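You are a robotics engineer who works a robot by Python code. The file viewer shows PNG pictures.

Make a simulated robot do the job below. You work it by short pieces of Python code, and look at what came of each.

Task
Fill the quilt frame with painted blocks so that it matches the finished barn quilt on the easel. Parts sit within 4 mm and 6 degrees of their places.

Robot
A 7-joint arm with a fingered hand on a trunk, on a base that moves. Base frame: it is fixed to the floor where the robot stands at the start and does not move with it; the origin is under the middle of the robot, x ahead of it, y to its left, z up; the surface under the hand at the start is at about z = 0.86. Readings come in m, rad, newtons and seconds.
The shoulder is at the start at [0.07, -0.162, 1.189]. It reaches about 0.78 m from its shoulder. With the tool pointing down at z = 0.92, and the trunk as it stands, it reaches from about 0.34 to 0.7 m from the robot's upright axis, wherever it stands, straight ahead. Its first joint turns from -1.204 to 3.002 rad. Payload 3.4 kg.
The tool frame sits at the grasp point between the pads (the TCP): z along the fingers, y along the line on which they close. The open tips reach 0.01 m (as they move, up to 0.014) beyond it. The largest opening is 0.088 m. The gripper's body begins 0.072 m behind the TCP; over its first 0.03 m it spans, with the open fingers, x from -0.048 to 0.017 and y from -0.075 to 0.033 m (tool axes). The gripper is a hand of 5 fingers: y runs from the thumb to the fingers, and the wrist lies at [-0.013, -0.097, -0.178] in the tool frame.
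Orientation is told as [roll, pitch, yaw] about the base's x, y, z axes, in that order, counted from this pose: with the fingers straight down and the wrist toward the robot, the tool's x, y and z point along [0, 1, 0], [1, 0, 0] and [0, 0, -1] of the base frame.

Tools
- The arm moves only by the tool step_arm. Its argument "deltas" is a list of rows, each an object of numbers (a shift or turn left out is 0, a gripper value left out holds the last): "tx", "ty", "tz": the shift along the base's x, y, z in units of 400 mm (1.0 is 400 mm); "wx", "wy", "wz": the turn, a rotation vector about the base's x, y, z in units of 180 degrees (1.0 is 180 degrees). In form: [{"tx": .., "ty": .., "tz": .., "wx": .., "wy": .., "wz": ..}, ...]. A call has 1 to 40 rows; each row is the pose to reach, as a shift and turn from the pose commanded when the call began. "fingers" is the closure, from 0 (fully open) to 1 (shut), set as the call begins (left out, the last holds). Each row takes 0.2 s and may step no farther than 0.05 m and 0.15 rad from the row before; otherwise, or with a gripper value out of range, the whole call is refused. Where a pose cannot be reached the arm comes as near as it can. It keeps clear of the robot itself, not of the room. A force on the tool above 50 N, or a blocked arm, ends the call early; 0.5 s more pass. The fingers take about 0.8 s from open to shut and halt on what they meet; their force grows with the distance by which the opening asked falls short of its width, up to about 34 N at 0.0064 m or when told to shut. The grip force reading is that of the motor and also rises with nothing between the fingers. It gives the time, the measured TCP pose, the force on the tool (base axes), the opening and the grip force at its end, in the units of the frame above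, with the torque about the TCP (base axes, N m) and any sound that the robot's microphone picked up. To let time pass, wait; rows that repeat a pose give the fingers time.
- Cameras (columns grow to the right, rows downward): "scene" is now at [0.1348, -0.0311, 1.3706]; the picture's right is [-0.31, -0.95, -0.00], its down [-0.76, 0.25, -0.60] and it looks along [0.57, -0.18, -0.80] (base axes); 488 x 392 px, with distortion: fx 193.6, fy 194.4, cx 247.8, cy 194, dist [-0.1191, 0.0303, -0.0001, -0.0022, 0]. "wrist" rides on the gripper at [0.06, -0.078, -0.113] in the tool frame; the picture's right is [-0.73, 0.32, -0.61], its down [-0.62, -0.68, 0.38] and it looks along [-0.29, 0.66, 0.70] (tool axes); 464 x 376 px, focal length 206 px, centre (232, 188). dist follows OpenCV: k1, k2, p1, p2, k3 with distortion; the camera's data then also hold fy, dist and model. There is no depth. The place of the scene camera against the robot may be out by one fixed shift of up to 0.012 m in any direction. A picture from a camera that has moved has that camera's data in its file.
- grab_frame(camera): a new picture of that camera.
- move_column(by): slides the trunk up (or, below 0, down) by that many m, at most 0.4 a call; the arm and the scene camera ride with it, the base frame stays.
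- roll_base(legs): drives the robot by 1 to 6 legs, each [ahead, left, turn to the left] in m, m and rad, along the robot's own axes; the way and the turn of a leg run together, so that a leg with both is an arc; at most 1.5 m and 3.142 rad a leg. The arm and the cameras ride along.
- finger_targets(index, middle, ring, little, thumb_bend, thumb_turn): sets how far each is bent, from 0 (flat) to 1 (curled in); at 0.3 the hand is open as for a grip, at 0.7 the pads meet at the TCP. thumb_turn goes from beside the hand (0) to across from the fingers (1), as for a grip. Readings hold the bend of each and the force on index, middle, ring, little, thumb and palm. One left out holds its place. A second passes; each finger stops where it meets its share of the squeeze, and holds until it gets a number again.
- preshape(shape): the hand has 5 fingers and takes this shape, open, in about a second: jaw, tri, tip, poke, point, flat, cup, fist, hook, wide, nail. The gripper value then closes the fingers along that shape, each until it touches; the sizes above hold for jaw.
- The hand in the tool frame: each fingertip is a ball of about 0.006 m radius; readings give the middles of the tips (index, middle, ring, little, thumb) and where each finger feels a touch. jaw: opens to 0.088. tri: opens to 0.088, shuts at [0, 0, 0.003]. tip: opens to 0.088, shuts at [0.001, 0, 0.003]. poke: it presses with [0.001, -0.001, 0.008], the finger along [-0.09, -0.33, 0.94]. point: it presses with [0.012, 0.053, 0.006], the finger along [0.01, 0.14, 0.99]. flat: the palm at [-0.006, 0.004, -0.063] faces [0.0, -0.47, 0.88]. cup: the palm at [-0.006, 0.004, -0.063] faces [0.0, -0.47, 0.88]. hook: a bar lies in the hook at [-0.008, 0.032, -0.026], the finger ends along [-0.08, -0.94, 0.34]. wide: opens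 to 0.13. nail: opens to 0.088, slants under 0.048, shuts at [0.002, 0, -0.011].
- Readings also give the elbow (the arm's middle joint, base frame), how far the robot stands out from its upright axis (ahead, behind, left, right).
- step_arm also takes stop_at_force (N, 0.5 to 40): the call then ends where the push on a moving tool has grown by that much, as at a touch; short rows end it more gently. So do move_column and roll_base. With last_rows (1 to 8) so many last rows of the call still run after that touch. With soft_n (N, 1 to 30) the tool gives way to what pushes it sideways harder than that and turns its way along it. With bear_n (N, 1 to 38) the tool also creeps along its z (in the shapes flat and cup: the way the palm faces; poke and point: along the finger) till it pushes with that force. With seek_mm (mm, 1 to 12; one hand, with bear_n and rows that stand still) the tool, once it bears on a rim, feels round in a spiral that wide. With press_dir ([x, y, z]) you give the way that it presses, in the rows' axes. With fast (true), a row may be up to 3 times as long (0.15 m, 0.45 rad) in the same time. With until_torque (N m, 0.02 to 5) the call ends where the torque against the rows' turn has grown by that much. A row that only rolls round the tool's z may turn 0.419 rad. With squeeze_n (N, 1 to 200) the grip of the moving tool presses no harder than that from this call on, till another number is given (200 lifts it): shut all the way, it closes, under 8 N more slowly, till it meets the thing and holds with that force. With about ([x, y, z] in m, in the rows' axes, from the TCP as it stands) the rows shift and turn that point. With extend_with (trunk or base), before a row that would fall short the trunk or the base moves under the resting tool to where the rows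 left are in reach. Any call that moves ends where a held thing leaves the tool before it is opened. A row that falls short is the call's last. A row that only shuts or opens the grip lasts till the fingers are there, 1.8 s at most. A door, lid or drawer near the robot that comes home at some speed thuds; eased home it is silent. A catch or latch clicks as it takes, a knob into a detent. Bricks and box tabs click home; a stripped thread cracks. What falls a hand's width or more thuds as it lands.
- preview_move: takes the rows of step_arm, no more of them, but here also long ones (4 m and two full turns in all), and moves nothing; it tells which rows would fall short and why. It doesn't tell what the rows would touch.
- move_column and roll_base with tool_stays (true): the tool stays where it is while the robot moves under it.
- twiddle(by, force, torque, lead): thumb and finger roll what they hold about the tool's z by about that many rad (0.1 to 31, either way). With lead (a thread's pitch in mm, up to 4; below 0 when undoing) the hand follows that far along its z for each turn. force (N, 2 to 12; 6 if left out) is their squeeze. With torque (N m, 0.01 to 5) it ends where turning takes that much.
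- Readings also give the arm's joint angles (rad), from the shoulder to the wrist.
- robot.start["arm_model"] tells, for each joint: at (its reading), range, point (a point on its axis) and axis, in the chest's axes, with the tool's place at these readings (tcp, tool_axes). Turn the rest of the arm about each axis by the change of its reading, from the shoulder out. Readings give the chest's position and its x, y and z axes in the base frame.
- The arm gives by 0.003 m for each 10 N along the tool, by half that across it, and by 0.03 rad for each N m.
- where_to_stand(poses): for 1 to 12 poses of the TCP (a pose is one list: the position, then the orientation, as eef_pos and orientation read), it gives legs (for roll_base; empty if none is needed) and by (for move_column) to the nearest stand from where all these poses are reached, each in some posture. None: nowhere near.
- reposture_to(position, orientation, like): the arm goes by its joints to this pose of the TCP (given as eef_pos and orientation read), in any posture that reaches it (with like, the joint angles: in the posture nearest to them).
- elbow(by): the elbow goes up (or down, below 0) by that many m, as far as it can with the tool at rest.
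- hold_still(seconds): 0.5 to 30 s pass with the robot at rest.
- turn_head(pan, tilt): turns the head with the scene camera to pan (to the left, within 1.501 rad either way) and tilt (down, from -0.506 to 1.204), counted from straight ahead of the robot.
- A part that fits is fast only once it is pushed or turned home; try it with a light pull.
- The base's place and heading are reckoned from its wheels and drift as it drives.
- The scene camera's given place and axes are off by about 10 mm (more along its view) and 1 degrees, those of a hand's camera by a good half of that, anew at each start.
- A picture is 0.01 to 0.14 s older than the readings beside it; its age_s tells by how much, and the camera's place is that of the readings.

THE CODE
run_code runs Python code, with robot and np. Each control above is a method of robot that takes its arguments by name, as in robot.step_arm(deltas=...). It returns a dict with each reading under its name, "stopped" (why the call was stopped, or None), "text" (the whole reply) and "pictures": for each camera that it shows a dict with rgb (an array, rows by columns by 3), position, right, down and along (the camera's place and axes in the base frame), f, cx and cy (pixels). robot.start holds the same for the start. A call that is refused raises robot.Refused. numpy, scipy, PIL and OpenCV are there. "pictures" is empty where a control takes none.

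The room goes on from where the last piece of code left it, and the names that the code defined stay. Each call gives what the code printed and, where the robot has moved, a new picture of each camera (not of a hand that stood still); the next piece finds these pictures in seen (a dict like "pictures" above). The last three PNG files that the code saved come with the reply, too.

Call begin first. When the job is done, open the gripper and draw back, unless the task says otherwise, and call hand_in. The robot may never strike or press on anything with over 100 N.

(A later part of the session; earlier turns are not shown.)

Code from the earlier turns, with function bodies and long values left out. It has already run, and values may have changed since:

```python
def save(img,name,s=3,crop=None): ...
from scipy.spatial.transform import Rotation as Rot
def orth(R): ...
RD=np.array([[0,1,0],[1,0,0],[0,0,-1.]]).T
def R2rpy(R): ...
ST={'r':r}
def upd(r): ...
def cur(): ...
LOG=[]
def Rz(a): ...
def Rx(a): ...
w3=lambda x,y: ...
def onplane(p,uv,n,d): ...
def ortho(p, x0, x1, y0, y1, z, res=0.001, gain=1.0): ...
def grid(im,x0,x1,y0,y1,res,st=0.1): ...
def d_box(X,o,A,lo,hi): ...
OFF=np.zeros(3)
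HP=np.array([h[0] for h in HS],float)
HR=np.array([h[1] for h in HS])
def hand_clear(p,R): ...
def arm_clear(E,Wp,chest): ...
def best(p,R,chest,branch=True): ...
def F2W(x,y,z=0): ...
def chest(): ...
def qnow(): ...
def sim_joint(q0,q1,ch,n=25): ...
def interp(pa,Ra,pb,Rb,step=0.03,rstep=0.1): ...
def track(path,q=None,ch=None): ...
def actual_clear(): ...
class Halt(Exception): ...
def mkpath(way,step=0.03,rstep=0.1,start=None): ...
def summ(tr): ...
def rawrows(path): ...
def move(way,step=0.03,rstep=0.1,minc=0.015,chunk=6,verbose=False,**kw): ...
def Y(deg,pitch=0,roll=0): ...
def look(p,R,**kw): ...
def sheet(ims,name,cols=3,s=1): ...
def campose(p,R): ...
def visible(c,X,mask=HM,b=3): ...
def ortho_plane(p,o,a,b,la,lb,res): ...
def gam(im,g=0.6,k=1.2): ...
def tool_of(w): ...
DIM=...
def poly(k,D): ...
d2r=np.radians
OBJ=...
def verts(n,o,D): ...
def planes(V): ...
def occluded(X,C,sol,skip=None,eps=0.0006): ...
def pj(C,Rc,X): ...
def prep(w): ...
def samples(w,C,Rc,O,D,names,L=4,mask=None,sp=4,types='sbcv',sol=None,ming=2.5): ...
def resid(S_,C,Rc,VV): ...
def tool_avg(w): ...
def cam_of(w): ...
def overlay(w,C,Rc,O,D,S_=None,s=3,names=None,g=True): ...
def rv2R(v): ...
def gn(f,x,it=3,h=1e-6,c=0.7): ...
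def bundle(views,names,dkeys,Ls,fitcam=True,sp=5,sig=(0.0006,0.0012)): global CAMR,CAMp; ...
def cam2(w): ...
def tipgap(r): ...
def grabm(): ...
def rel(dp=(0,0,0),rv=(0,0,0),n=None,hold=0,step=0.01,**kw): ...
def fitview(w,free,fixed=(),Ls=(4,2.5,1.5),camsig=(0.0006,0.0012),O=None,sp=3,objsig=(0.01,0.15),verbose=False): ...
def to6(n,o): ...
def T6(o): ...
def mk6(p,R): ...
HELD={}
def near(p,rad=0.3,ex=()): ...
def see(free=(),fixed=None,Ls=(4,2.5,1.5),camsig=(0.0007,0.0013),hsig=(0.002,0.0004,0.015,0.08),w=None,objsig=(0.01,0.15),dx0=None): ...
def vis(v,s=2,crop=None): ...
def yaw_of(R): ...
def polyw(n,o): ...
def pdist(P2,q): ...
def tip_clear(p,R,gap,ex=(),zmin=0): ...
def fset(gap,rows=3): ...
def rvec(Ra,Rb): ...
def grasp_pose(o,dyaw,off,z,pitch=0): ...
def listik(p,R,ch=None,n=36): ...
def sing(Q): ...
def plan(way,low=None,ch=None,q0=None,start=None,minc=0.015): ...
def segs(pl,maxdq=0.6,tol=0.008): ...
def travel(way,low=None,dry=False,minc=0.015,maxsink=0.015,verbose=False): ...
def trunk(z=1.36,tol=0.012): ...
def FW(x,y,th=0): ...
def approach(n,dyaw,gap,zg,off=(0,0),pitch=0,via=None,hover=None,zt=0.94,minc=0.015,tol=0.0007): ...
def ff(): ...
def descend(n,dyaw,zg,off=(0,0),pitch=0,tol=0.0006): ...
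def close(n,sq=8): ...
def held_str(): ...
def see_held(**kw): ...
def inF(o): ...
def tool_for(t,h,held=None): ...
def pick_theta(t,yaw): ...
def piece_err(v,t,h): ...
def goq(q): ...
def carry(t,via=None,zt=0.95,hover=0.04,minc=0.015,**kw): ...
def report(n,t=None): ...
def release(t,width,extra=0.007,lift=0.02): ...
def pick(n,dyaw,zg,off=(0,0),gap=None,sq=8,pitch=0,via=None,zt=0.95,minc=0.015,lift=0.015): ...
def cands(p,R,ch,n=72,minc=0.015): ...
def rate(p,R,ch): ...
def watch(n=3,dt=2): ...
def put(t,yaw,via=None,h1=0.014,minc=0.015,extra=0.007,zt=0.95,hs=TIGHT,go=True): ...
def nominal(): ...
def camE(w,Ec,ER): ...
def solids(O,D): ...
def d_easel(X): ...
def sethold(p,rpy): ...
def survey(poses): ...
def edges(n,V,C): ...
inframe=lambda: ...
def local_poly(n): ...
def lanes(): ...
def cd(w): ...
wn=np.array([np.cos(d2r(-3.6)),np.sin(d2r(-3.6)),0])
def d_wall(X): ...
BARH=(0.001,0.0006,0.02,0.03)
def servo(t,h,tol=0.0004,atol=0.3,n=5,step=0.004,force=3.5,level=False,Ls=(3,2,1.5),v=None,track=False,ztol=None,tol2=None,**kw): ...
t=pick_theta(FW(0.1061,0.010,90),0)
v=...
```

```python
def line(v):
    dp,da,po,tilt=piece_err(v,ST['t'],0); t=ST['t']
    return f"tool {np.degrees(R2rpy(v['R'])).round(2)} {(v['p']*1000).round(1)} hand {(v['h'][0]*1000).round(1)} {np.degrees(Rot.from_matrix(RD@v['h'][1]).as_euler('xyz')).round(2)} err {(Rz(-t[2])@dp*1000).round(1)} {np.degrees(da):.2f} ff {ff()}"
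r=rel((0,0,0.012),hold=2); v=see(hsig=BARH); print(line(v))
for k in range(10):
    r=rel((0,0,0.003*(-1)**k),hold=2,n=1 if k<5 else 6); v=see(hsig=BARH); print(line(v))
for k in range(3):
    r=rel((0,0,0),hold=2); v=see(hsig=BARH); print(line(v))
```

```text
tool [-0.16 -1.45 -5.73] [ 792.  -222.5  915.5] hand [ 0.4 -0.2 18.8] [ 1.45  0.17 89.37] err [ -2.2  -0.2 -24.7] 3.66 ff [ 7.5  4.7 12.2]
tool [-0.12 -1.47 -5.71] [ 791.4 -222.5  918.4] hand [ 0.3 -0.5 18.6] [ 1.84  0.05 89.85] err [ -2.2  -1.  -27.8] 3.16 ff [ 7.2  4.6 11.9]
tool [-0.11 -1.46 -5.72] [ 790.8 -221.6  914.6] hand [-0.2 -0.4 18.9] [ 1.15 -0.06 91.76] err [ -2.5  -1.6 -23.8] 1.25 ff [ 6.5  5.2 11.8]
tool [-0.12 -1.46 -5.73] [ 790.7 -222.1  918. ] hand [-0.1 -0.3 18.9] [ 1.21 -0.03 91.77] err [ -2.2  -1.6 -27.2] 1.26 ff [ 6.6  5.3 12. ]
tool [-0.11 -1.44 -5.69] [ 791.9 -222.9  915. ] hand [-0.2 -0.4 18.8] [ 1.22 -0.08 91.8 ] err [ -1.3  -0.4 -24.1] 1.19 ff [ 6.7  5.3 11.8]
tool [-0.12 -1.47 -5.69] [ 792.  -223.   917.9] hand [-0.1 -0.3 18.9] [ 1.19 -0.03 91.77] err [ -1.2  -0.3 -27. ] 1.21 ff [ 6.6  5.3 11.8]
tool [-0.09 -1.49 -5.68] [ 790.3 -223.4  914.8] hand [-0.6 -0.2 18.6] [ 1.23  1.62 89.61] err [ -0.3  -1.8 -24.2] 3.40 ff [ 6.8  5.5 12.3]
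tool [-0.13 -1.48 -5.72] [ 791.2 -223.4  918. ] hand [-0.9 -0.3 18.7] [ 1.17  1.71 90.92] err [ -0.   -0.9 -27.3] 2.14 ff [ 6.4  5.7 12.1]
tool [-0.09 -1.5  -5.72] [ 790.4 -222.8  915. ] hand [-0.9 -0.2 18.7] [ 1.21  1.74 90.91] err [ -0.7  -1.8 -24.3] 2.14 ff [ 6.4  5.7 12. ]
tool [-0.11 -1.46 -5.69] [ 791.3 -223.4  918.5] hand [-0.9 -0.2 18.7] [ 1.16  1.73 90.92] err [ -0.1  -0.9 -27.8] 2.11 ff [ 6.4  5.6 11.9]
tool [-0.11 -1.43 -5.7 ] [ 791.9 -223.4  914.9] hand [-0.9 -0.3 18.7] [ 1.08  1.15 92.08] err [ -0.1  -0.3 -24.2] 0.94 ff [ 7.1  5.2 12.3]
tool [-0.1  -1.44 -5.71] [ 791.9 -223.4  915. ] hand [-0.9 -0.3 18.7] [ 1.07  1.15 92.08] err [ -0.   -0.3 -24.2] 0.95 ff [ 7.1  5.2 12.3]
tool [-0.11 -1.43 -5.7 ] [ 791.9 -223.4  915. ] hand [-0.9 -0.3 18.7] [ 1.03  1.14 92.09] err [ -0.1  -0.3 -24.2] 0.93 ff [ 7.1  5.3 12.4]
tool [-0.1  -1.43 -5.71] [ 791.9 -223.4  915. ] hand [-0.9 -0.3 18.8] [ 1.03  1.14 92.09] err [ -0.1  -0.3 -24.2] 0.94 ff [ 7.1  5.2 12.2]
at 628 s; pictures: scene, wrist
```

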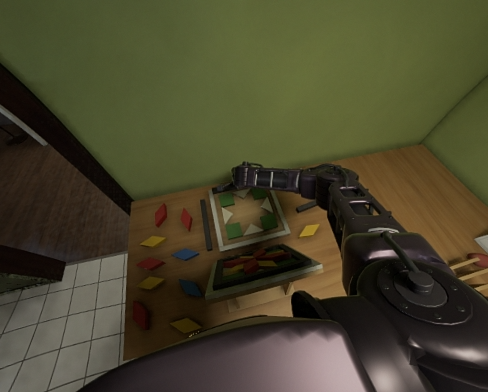

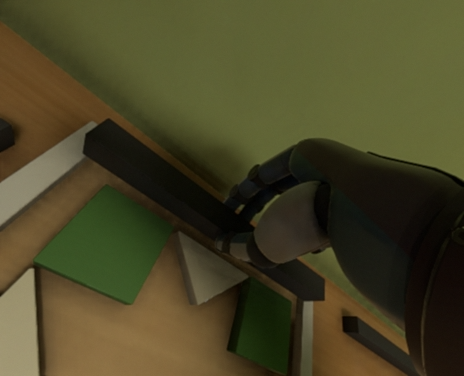

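```python
r=upd(robot.step_arm(deltas=[{}]*4,fingers=1-0.012/0.088,squeeze_n=12)); v=see(hsig=BARH); print(r['opening'],r['finger_force'],line(v))
r=upd(robot.step_arm(deltas=[{}]*4,squeeze_n=200)); v=see(hsig=BARH); print(r['opening'],r['finger_force'],line(v)); HELD['p'],HELD['R']=v['h']
for k in range(8):
    r=rel((0,0,0.003*(-1)**k),hold=2,n=1); v=see(hsig=BARH); print(line(v))
```

```text
0.0136 0.1 tool [-0.11 -1.43 -5.7 ] [ 791.9 -223.4  915. ] hand [-0.7 -0.4 19.2] [-0.41  0.6  92.35] err [ -0.3  -0.4 -23.8] 0.64 ff [1.3 1.2 2.5]
0.0141 9.7 tool [-0.11 -1.43 -5.71] [ 791.9 -223.4  915. ] hand [-0.5 -0.2 18.7] [ 1.71  0.08 91.76] err [ -0.5  -0.2 -24.3] 1.24 ff [4.3 3.8 8.3]
tool [-0.13 -1.49 -5.7 ] [ 792.1 -223.1  917.2] hand [-0.4 -0.4 18.8] [ 1.07 -0.78 92.44] err [ -0.9  -0.2 -26.4] 0.54 ff [4.1 3.6 7.8]
tool [-0.11 -1.49 -5.69] [ 791.3 -223.2  915.1] hand [-0.2 -0.2 18.8] [ 1.19 -0.86 93.01] err [ -1.   -0.8 -24.2] -0.05 ff [4.2 3.8 8.1]
tool [-0.13 -1.51 -5.7 ] [ 791.3 -223.5  918. ] hand [-0.5 -0.4 18.9] [ 0.96  0.74 90.35] err [ -0.3  -0.9 -27.1] 2.66 ff [3.1 2.8 5.9]
tool [-0.11 -1.44 -5.67] [ 791.6 -223.2  915.1] hand [-0.5 -0.4 18.9] [ 0.27 -0.12 91.51] err [ -0.8  -0.7 -24.2] 1.45 ff [3.8 3.3 7.1]
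tool [-0.12 -1.46 -5.7 ] [ 791.8 -224.6  916.9] hand [-0.7  0.  18.8] [-0.17  0.36 91.12] err [  0.9  -0.1 -26.1] 1.87 ff [ 5.4  5.2 10.6]
tool [-0.13 -1.46 -5.69] [ 791.3 -223.8  913.7] hand [-0.9 -0.4 19.1] [ 1.06  0.84 92.07] err [  0.3  -1.1 -22.6] 0.94 ff [3.8 3.7 7.5]
tool [-0.12 -1.46 -5.68] [ 791.5 -223.4  916.4] hand [-0.7 -0.5 19.2] [ 1.21  0.4  92.15] err [ -0.3  -0.9 -25.2] 0.83 ff [3.6 3.8 7.3]
tool [-0.12 -1.46 -5.68] [ 792.  -223.1  913.3] hand [-0.5 -0.3 18.9] [ 1.18  0.3  91.97] err [ -0.9  -0.3 -22.4] 1.01 ff [4.8 4.3 9.2]
at 639 s; pictures: scene, wrist
```

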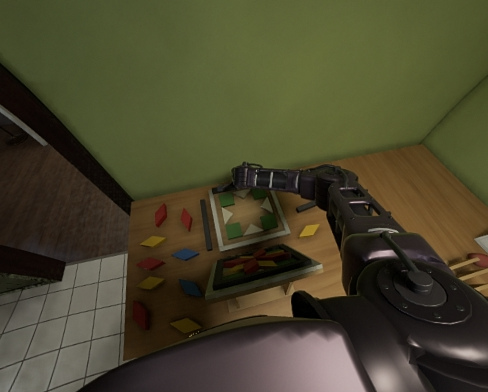

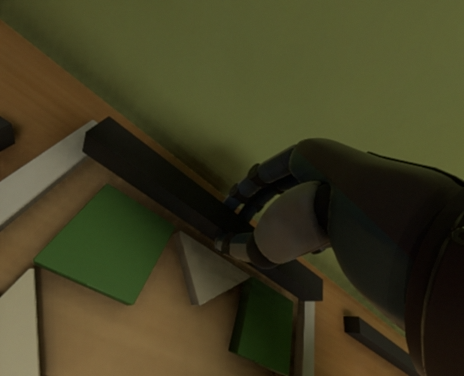

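```python
r=upd(robot.step_arm(deltas=[{}]*5,fingers=1.0,squeeze_n=14)); v=see(hsig=BARH); print(r['opening'],r['finger_force'],line(v))
sethold([-0.5,-0.3,18.9],[1.2,0.5,91.6]); BARH=(0.001,0.0006,0.02,0.03)
def goto_mean(t,h,v,frac=1.0,**kw):
    """move the tool to where the mean in-hand pose puts the block at t,h"""
    p,R=tool_for(t,h); rv=rvec(v['R'],R)
    return rel((p-v['p'])*frac,rv if np.linalg.norm(rv)>0.004 else (0,0,0),hold=2,step=0.004,stop_at_force=3.5,**kw)
def shifted(t,out,d): return np.r_[t[:2]+np.asarray(out)[:2]*d,t[2]]
out=Rz(OBJ['F'][2])@np.array([1.,0,0])
t1=shifted(t,out,0.003)
for k in range(2): r=goto_mean(t1,0.014,v); v=see(hsig=BARH); print(line(v))
r=goto_mean(t1,0.0095,v); v=see(hsig=BARH); print(r['stopped'],r['force'],line(v))
r=upd(robot.step_arm(deltas=[{}]*6,bear_n=1.5)); v=see(hsig=BARH); print(r['stopped'],r['force'],line(v)); print(r['text'][-300:])
save(vis(v,3),'a.png',1)
```

```text
0.0127 13.6 tool [-0.13 -1.47 -5.68] [ 791.9 -223.   913.3] hand [-0.2 -0.2 18.9] [ 1.04  0.01 93.28] err [ -1.2  -0.1 -22.4] -0.30 ff [ 6.3  6.7 13. ]
tool [ 0.65 -0.95 -4.42] [ 795.  -224.9  905.8] hand [-0.2 -0.2 18.9] [ 1.06  0.11 93.08] err [  0.3   2.9 -14.9] -1.38 ff [ 6.6  6.5 13.1]
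tool [ 0.59 -1.3  -3.89] [ 795.4 -224.6  904.8] hand [-0.3 -0.3 18.7] [ 0.73  0.87 88.66] err [  0.1   3.2 -14.1] 2.52 ff [ 7.4  6.5 14. ]
None [0.4, 0.5, -0.1] tool [ 0.65 -1.23 -4.44] [ 794.4 -224.2  900.2] hand [-0.2 -0.4 18.7] [ 0.33  0.38 91.36] err [-0.4  2.1 -9.5] 0.37 ff [ 7.1  7.2 14.3]
None [-0.4, -0.9, 1.3] tool [ 0.63 -1.24 -4.44] [ 794.5 -224.1  900. ] hand [-0.3 -0.3 18.7] [ 0.24  0.42 91.35] err [-0.4  2.2 -9.4] 0.39 ff [ 7.4  7.1 14.4]
nk travel left (down, up): [-0.852, 0.088]
robot x, y, heading: [0.2171, -0.0869, 0.004]
stands out: [0.62, 0.261, 0.261, 0.361]
chest position: [0.2201, -0.0909, 1.366]
chest axes: [[1.0, -0.0004, -0.0007], [0.0004, 1.0, 0.0015], [0.0007, -0.0015, 1.0]]
head pan, tilt: [-0.3, 1.002]
stops so far: 1
at 645 s; pictures: scene, wrist, a.png
```

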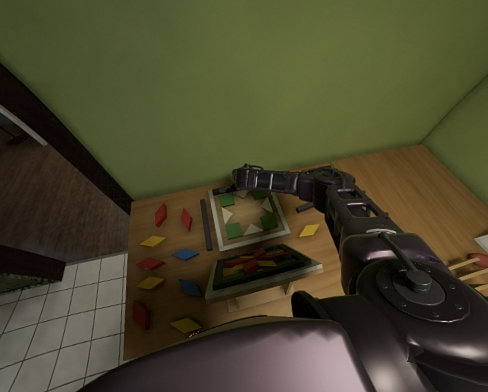

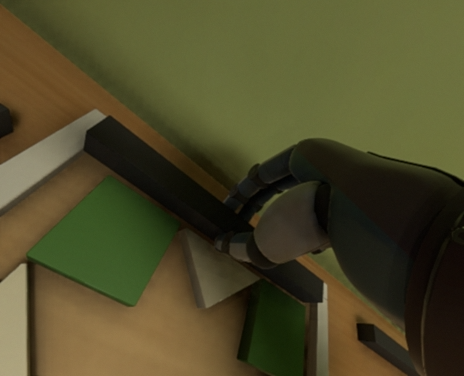

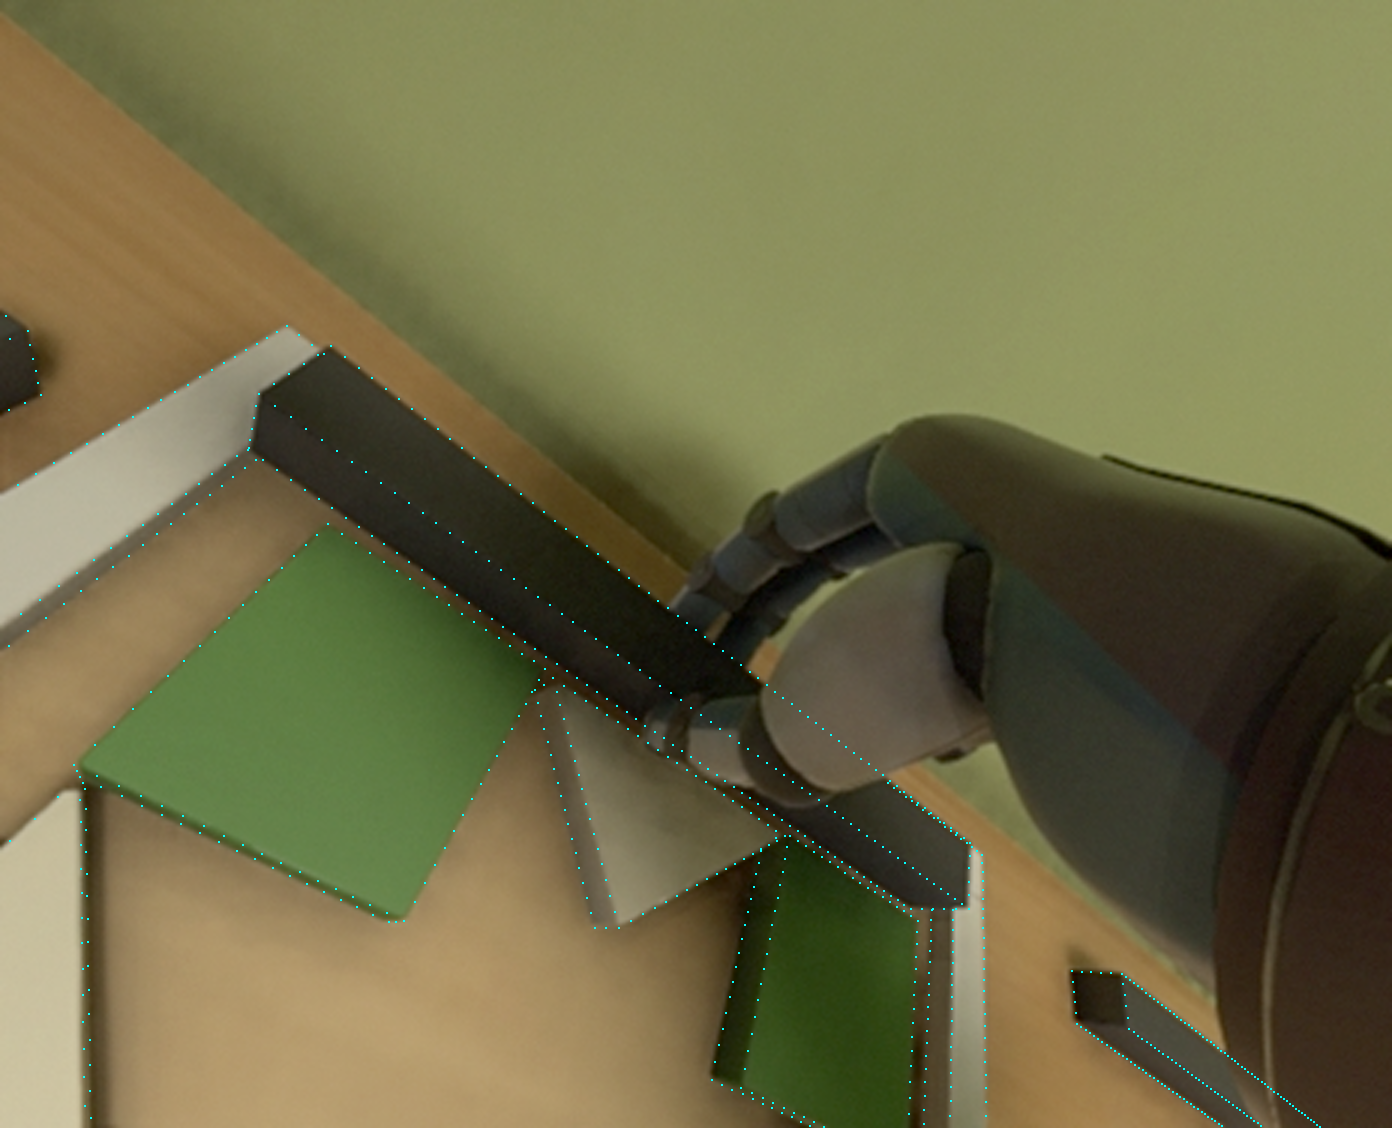

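```python
def mf():
    r=upd(robot.hold_still(seconds=0.8)); return np.array(r.get('mean force',r['force']))
def stepv(dp,rv=(0,0,0),force=5):
    r=rel(dp,rv,n=2,hold=2,stop_at_force=force); F=mf(); v=see(hsig=BARH)
    dp_,da,po,tilt=piece_err(v,ST['t'],0); t=ST['t']
    print(f"  err {(Rz(-t[2])@dp_*1000).round(1)} yaw {np.degrees(da):.2f} tilt {np.degrees(Rz(-t[2])[:2,:2]@tilt).round(1)} hand {(v['h'][0]*1000).round(1)} F {F.round(1)} {ff()} {r['stopped']}")
    v['F']=F; v['hh']=-dp_[2]; return v
print(mf())
for k in range(4):
    v=stepv((0,0,-0.0008))
    if v['F'][2]>1.0 or v['hh']<0.0065: break
```

```text
[-0.15 -0.46  1.41]
  err [-0.6  2.2 -9.2] yaw 0.45 tilt [-1.8 -0.1] hand [-0.3 -0.3 18.5] F [-0.4 -1.2  3. ] [ 7.4  7.1 14.6] None
at 647 s; pictures: scene, wrist
```

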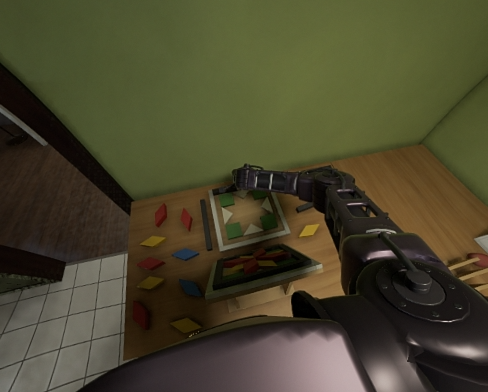

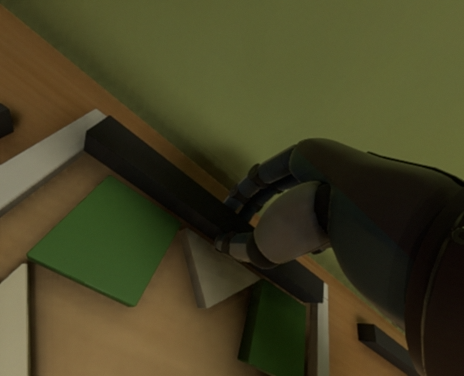

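```python
for k in range(6):
    dz=float(np.clip((v['F'][2]-1.8)*0.0003,-0.001,0.0006))
    v=stepv(-out*0.001+[0,0,dz])
    if v['hh']<0.0075: break
save(vis(v,3),'a.png',1)
```

```text
err [-0.7  1.9 -9.1] yaw 0.48 tilt [-2.1 -0.1] hand [-0.2 -0.  18.6] F [ 0.9 -2.   2.1] [ 7.3  7.6 13.9] None
  err [-0.7  1.1 -9.1] yaw 0.91 tilt [-2.  -0.1] hand [-0.1 -0.1 18.6] F [ 0.9 -2.4  2. ] [ 7.5  7.6 13.8] None
  err [-0.7  0.4 -9.1] yaw 0.69 tilt [-1.2 -0.1] hand [ 0.1 -0.4 18.7] F [-0.1 -1.   1.4] [ 7.   7.2 14. ] None
  err [-0.3 -0.2 -6.9] yaw 0.77 tilt [-1.6  0.4] hand [ 0.6  0.1 19.3] F [-0.1 -0.1 -0.5] [ 6.7  7.2 13.8] None
at 655 s; pictures: scene, wrist, a.png
```

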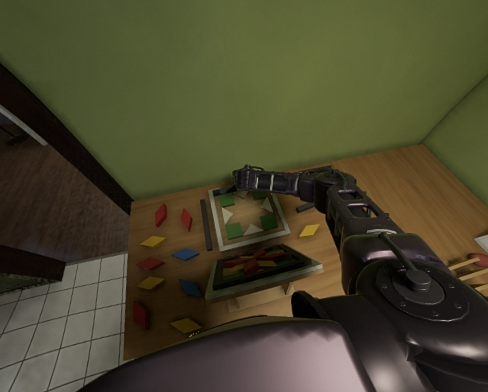

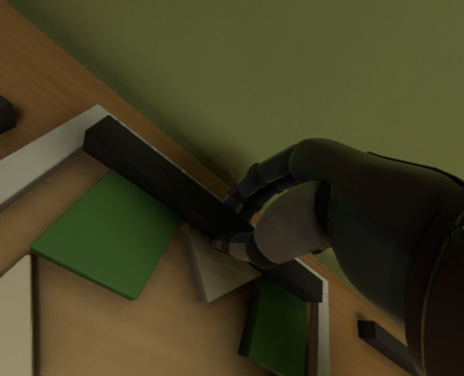

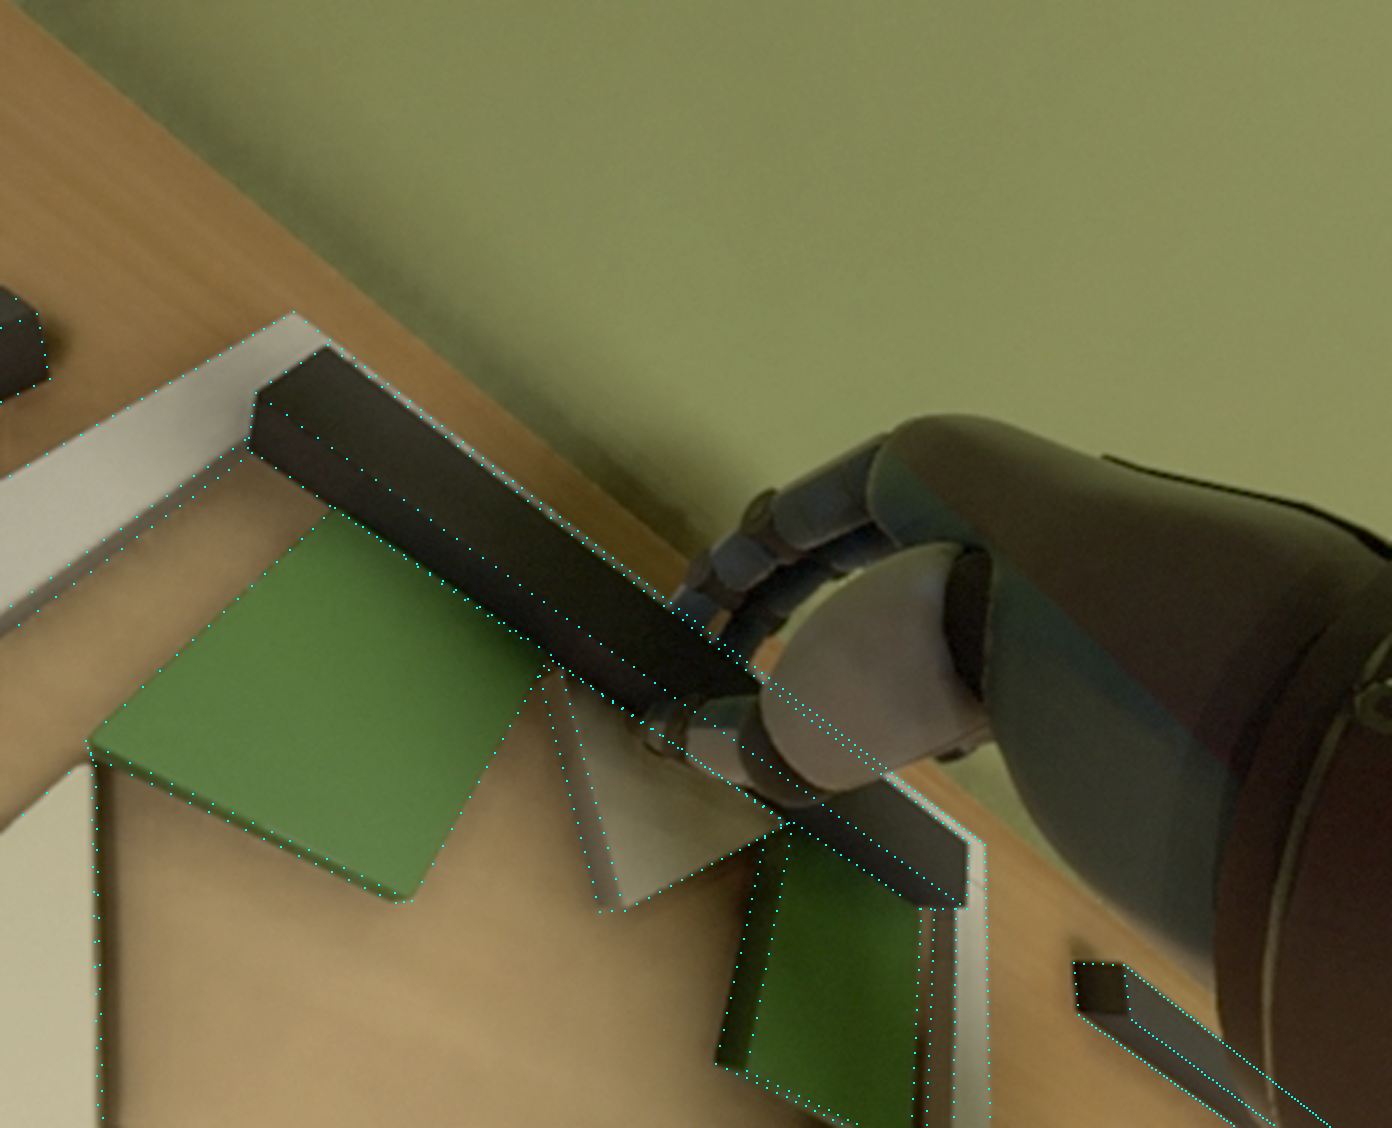

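```python
def seat(t,out,v,hmin=0.001):
    for k in range(7):
        dp,da,po,tilt=piece_err(v,t,0); along=np.cross([0,0,1],out); d=np.zeros(3)
        d+=along*np.clip(dp@along,-0.001,0.001)*(abs(dp@along)>0.0004)
        Fo=-v['F']@out
        d+=out*(0.0004 if Fo<0.3 else (-0.0003 if Fo>1.5 else 0))
        if v['F'][2]>0.8 or v['hh']<hmin: break
        d[2]=-min(0.003,max(0.0007,v['hh']-hmin))
        v=stepv(d)
    if v['F'][2]>1.0: v=stepv((0,0,0.0004+0.0003*v['F'][2]))
    return v
def refit(names,v=None,Ls=(3,2,1.5)):
    v=see(names,Ls=Ls,objsig=(0.002,0.03),w=None if v is None else v['w'])
    for n in names:
        if v['info'].get(n,(0,))[0]>25: OBJ[n]=v['O'][n]; print('  ',report(n),v['info'][n])
    return v
v=seat(t,out,v)
v=release(t,0.019,0.006); v=refit(['K3','G3','G4','T2'],v); save(vis(v,3),'a.png',1)
```

```text
err [-0.5  0.1 -3.7] yaw 0.28 tilt [-0.3 -0.8] hand [-0.1 -0.5 18.9] F [-0.3 -0.1 -0.1] [ 6.5  6.9 13.5] None
  err [-0.1 -0.7 -3. ] yaw 0.66 tilt [-0.1  0.7] hand [-0.7 -0.1 18.9] F [-0.  -0.5  2.7] [ 7.1  7.2 17.9] None
  err [ 0.7 -0.9 -3.3] yaw 0.79 tilt [-0.1  1.1] hand [-0.8 -0.2 18.9] F [-0.2  0.2 -0.5] [ 7.   7.  14.1] None
 released K3: in frame [104.9   9.4] err [-1.23 -0.65] mm -0.12 deg (115, 0.16, 0.96) [0.1 0.  0. ] [-0.3, -0.3, -0.5]
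 lifted None K3: in frame [104.9   9.3] err [-1.16 -0.7 ] mm -0.16 deg (121, 0.06, 0.98)
   K3: in frame [104.6   9.4] err [-1.49 -0.64] mm -0.13 deg (122, 0.06, 0.98)
   G3: in frame [67.5 67.6] err [-0.07 -0.2 ] mm -0.11 deg (86, 0.1, 1.0)
   G4: in frame [ 66.4 -68.9] err [-1.39 -0.88] mm -0.49 deg (81, 0.22, 0.86)
   T2: in frame [74.9 -0.7] err [-0.81 -0.76] mm -0.47 deg (75, 0.12, 0.93)
at 663 s; pictures: scene, wrist, a.png
```

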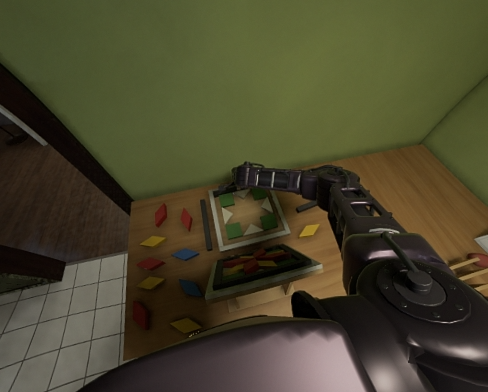

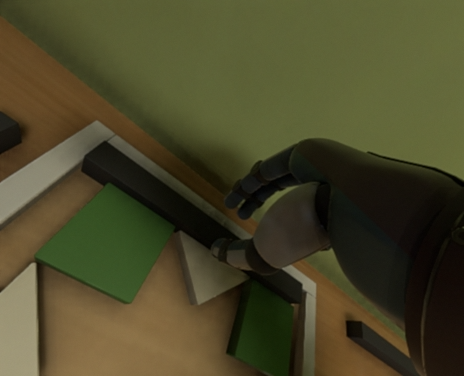

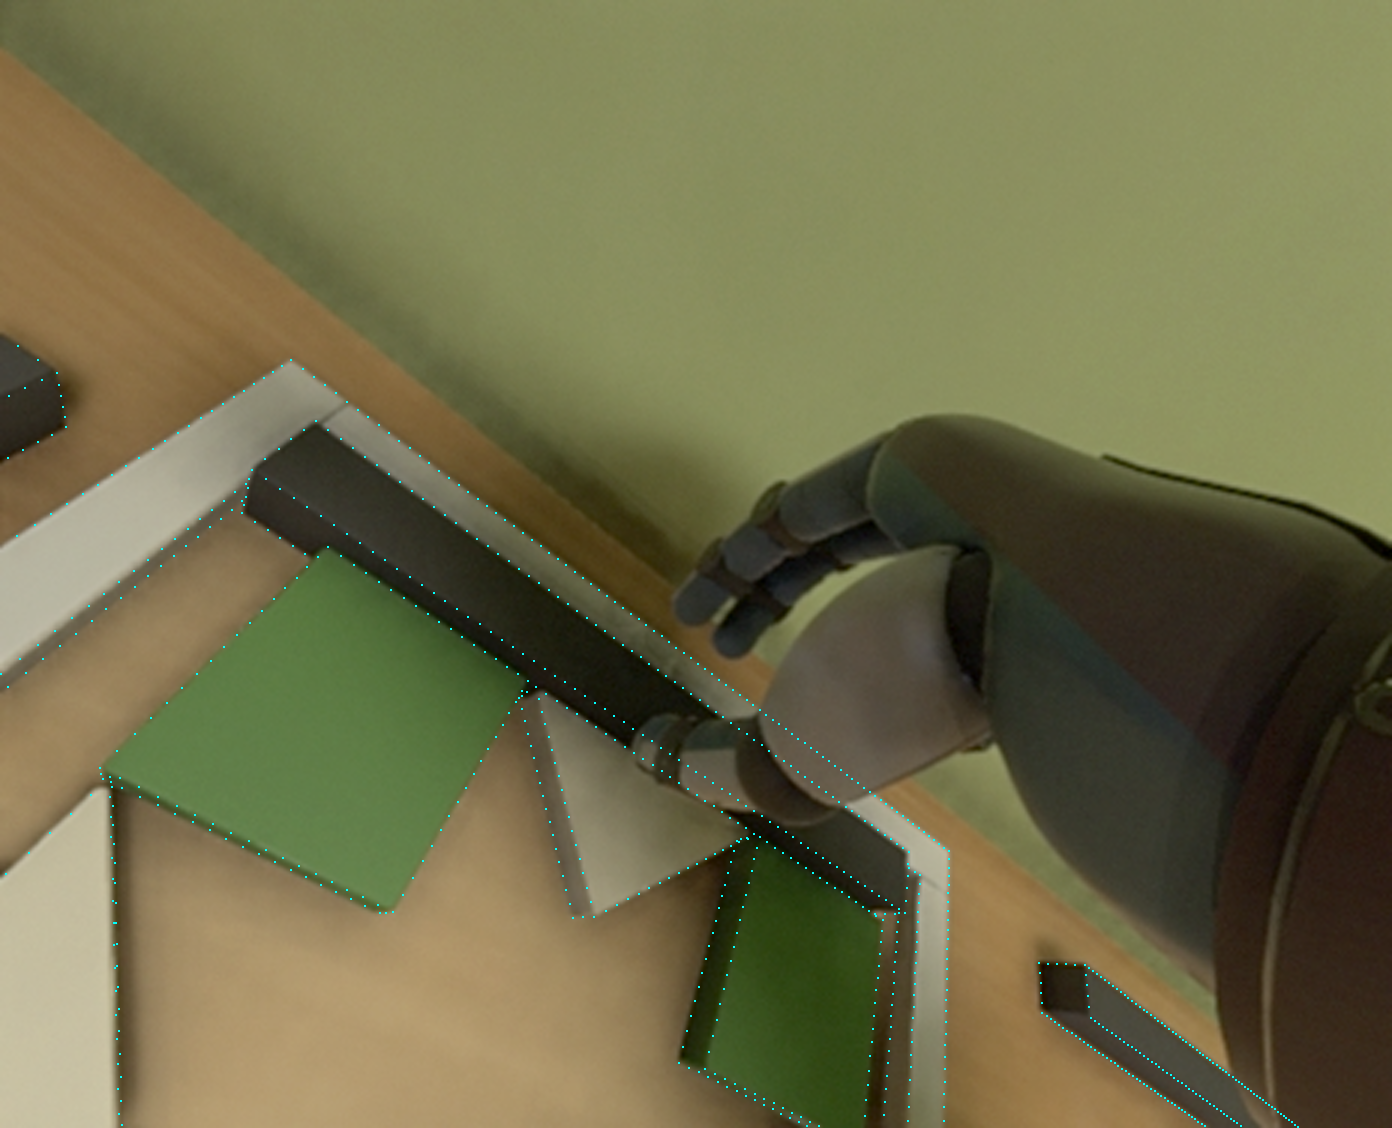

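```python
pc,Rc=cur(); rel((-0.02,0,0.02),step=0.01)
pick('K2',-90,0.879,gap=0.030,sq=13,lift=0.012,via=[(np.array([0.68,-0.40,0.95]),Y(0))]); print(qnow(),chest(),actual_clear())
HELD['p']=(HELD['p']+np.r_[HELD['p'][:2],HELD['p'][2]])/2
t=pick_theta(FW(-0.1061,-0.010,90),180); ST['t']=t
viaN=[(np.array([0.66,-0.42,0.96]),Y(10)),(np.array([0.665,-0.32,0.96]),Y(90)),(np.array([0.645,-0.27,0.96]),Y(175))]
carry(t,via=viaN,minc=0.005,dry=True)
```

```text
appr K2 (176, 0.06, 0.96) [  0.2  -0.2 -55.8] [ 0.02 -0.05  0.26]
 appr K2 (186, 0.09, 0.95) [ 0.6 -1.8  0.1] [-0.04 -0.03 -0.29]
 appr K2 (187, 0.08, 0.97) [-0.2  0.5  0.5] [-0.04 -0.03 -0.28]
 down None [ 0.6376 -0.529   0.8803] [0.  0.1 0. ] [0.0, 0.5, 0.1] [ 1.2 -0.6]
 down None [ 0.6388 -0.5269  0.8784] [0.  0.  0.1] [-0.2, 0.5, 0.3] [ 0.1 -0. ]
 down None [ 0.6381 -0.5263  0.8788] [0.  0.1 0. ] [-0.3, 0.0, -0.9] [-1.2  0.7]
 down None [ 0.6378 -0.5268  0.8791] [0.  0.  0.1] [-0.8, 0.2, 0.2] [0. 0.]
 closed 0.0136 0.0148 13.0 [ 6.   5.8 11.8] [0.4, -0.1, -1.2] moved [-0.9 -0.3] 0.9 (205, 0.15, 0.94) [[0.0073, 0.0082, 0.0031], [-0.0065, 0.0083, 0.0031], None, None, [0.0002, -0.0119, 0.0019]]
 held0 p=[-0.2 -1.4 18.8] rpy=[ 0.1  0.2 90.7]
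 held1 p=[-0.4 -1.8 18.4] rpy=[ 0.6  0.5 90.7] (193, 0.07, 0.96) [ 6.   5.8 11.8]
[-0.059  0.7    0.161  1.311  1.014 -0.827 -0.51 ] [ 0.2195 -0.0927  1.366 ] (np.float64(0.07793509220022679), np.float64(0.15145674076653917), np.float64(0.14555931773576666))
   [ 0.637 -0.526  0.95 ] [-0.15  0.87  0.14  1.51  1.06 -0.86 -0.29] 0.22 -0.003 0.078
   [ 0.663 -0.37   0.96 ] [ 0.21  0.95 -0.42  1.59  1.4  -0.94 -0.78] 0.56 0.0 0.109
   [ 0.664 -0.345  0.96 ] [ 0.56  1.01 -0.9   1.48  1.72 -0.93 -1.15] 0.48 0.001 0.11
   [ 0.665 -0.32   0.96 ] [ 0.94  0.97 -1.41  1.36  2.01 -0.98 -1.5 ] 0.5 0.002 0.114
   [ 0.659 -0.305  0.96 ] [ 1.26  0.81 -1.92  1.23  2.29 -1.09 -1.96] 0.51 0.005 0.081
   [ 0.648 -0.278  0.96 ] [ 1.48  0.46 -2.4   1.15  2.44 -1.25 -2.55] 0.59 0.007 0.055
   [ 0.578 -0.234  0.95 ] [ 1.44  0.5  -2.27  1.51  2.1  -1.19 -2.34] 0.36 0.0 0.037
  low [ 1.27  0.43 -2.24  1.3   2.07 -1.16 -2.43] 2.7
at 683 s; pictures: scene, wrist, pick.png
```

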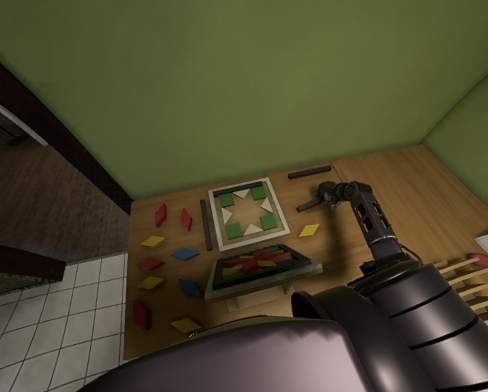

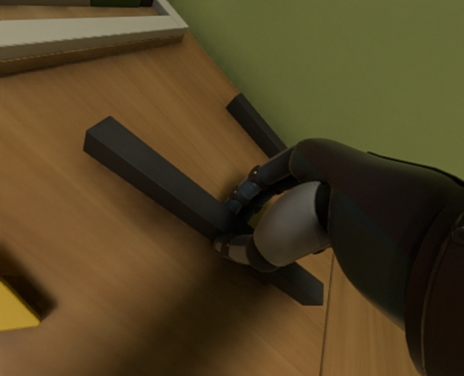

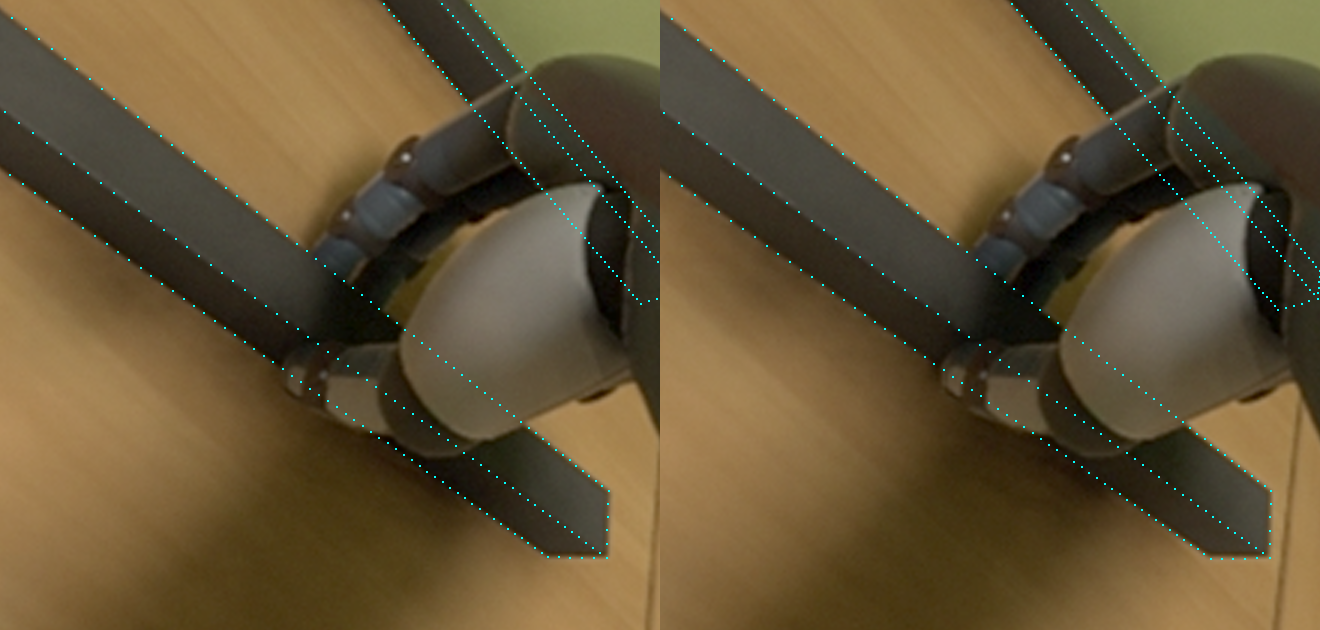

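```python
def bar_to_rim(t,out,v=None):
    v=see(hsig=BARH,Ls=(5,3,1.5)); print(line(v)); t1=shifted(t,out,0.0035)
    hs=[v['h']]
    r=goto_mean(t1,0.022,v); v=see(hsig=BARH); print(r['stopped'],line(v)); hs.append(v['h'])
    r=goto_mean(t1,0.016,v); v=see(hsig=BARH); print(r['stopped'],line(v)); hs.append(v['h'])
    HELD['p']=np.mean([h[0] for h in hs]+[HELD['p']],0); HELD['R']=orth(np.sum([h[1] for h in hs]+[HELD['R']],0))
    for k in range(6):
        r=goto_mean(t1,0.0145,v); v=see(hsig=BARH); print(r['stopped'],line(v))
        dp,da,po,tilt=piece_err(v,t1,0.0145)
        if abs(dp@out)<0.001 and abs(dp@np.cross([0,0,1],out))<0.0007 and abs(da)<0.025: break
    v=stepv((0,0,dp[2]-0.004))
    for k in range(6):
        if v['F'][2]>1.0 or v['hh']<0.0065: break
        v=stepv((0,0,-0.0008))
    return v
def bar_slide(t,out,v,n=8):
    along=np.cross([0,0,1],out)
    for k in range(n):
        if v['hh']<0.0075: break
        dp=piece_err(v,t,0)[0]
        if dp@out>0.0028: print('far in, not sunk'); break
        dz=float(np.clip((v['F'][2]-1.8)*0.0003,-0.001,0.0006))
        v=stepv(-out*0.001+[0,0,dz]+along*np.clip(dp@along,-0.0007,0.0007)*(abs(dp@along)>0.0005))
    return v
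sethold([-0.3,-1.5,18.7],[0.5,0.4,90.9])
carry(t,via=viaN,minc=0.005)
out=Rz(OBJ['F'][2])@np.array([-1.,0,0])
v=bar_to_rim(t,out); print(actual_clear(),qnow()); save(vis(v,3),'a.png',1)
```

```text
tool [  0.49  -0.47 176.21] [ 579.3 -235.6  949.8] hand [ 0.5 -1.9 20.7] [ 3.66  0.25 91.53] err [ -1.9  -1.6 -57.1] -0.47 ff [ 5.9  6.6 12.5]
None tool [  0.43  -0.79 176.29] [ 573.1 -234.   913.5] hand [ 0.2 -2.2 20.1] [ 4.38 -0.77 90.09] err [ -0.2   4.4 -21.4] 0.86 ff [ 7.   5.1 12.1]
None tool [  0.51  -0.37 176.27] [ 575.1 -234.4  906.1] hand [-0.2 -2.3 20.5] [ 4.42 -0.18 91.16] err [ -0.2   2.1 -13.6] -0.17 ff [ 6.3  5.1 11.4]
None tool [ -0.24  -3.32 176.59] [ 575.8 -234.4  906.9] hand [-0.1 -2.3 20.7] [ 4.7  -0.02 91.09] err [  0.1   2.4 -14.2] -0.37 ff [ 6.3  5.  11.3]
None tool [ -0.26  -3.2  176.58] [ 574.3 -234.3  906. ] hand [-0.1 -2.3 20.7] [ 4.91 -0.02 91.11] err [  0.1   4.  -13.2] -0.38 ff [ 6.2  5.  11.3]
  err [  0.9   2.6 -12.2] yaw -2.16 tilt [-0.2 -1.4] hand [-0.5 -3.3 19.8] F [-0.1 -0.5  2.4] [ 6.6  6.1 12.6] None
(np.float64(0.14079745245990902), np.float64(0.01424664605765708), np.float64(0.12261804717742665)) [ 1.29   0.442 -2.227  1.323  2.11  -1.22  -2.438]
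at 699 s; pictures: scene, wrist, a.png
```

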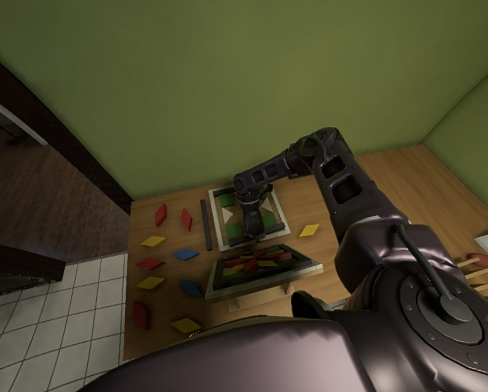

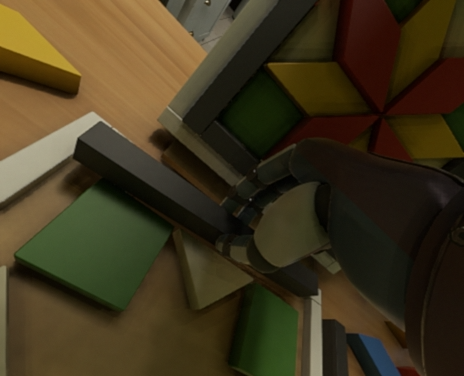

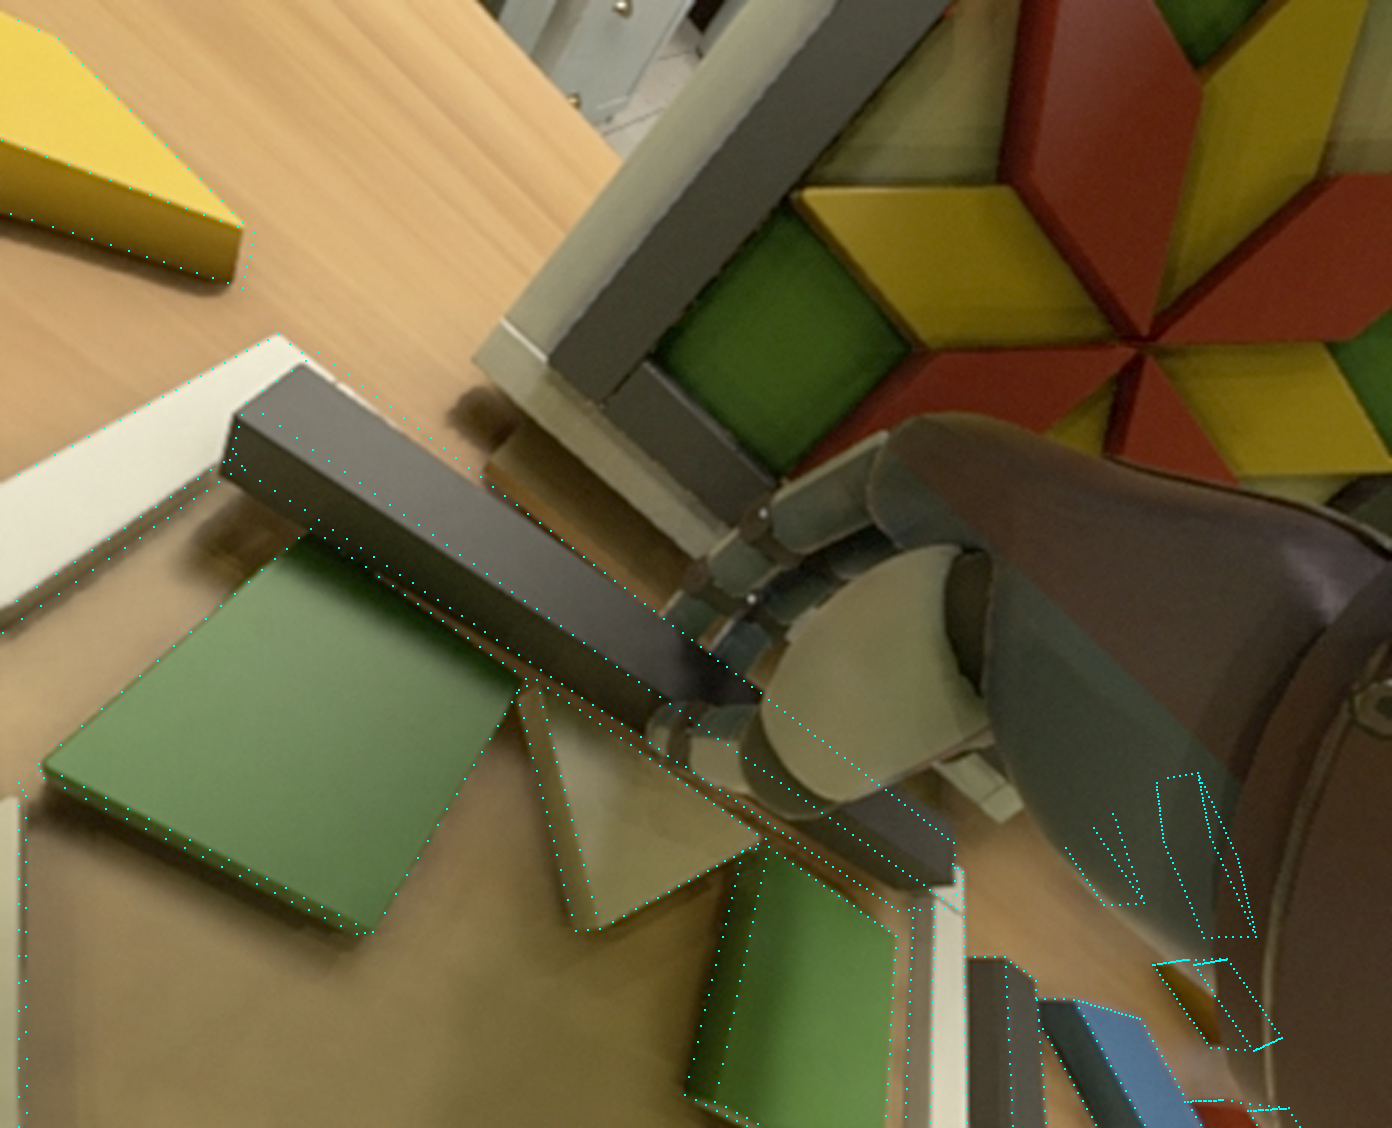

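```python
w=v['w']
for it in range(3):
    v=see(w=w,Ls=(7,5,3,2,1.5),hsig=(0.003,0.003,0.1,0.1)); HELD['p'],HELD['R']=v['h']; print(line(v),v['info']['K2'])
print(verts('K2',v['O']['K2'],DIM)[:4],ST['r'].get('touch'),ST['r']['fingertips'])
save(vis(v,3),'a.png',1)
```

```text
tool [ -0.25  -3.19 176.57] [ 574.7 -233.9  904.2] hand [-0.1 -2.6 20.5] [ 5.44 -1.4  95.19] err [  0.5   3.2 -11.6] -4.54 ff [ 6.6  6.1 12.6] (200, 0.15, 0.94)
tool [ -0.25  -3.19 176.57] [ 574.7 -233.9  904.2] hand [-0.2 -2.6 20.5] [ 5.45 -1.41 95.19] err [  0.5   3.2 -11.6] -4.55 ff [ 6.6  6.1 12.6] (200, 0.15, 0.94)
tool [ -0.25  -3.19 176.57] [ 574.7 -233.9  904.2] hand [-0.2 -2.6 20.5] [ 5.45 -1.41 95.2 ] err [  0.5   3.2 -11.6] -4.55 ff [ 6.6  6.1 12.6] (200, 0.15, 0.94)
[[ 0.589  -0.3383  0.8855]
 [ 0.5823 -0.1285  0.8823]
 [ 0.5635 -0.1292  0.8816]
 [ 0.5702 -0.3389  0.8848]] [[0.0083, 0.0072, 0.0033], [-0.0086, 0.0085, 0.0032], None, None, [-0.0009, -0.0107, 0.0018]] [[0.009, 0.01, 0.0041], [-0.0081, 0.012, 0.0036], [-0.0209, -0.0027, -0.0551], [-0.0306, -0.0043, -0.059], [-0.0018, -0.0156, 0.002]]
at 699 s; pictures: a.png
```

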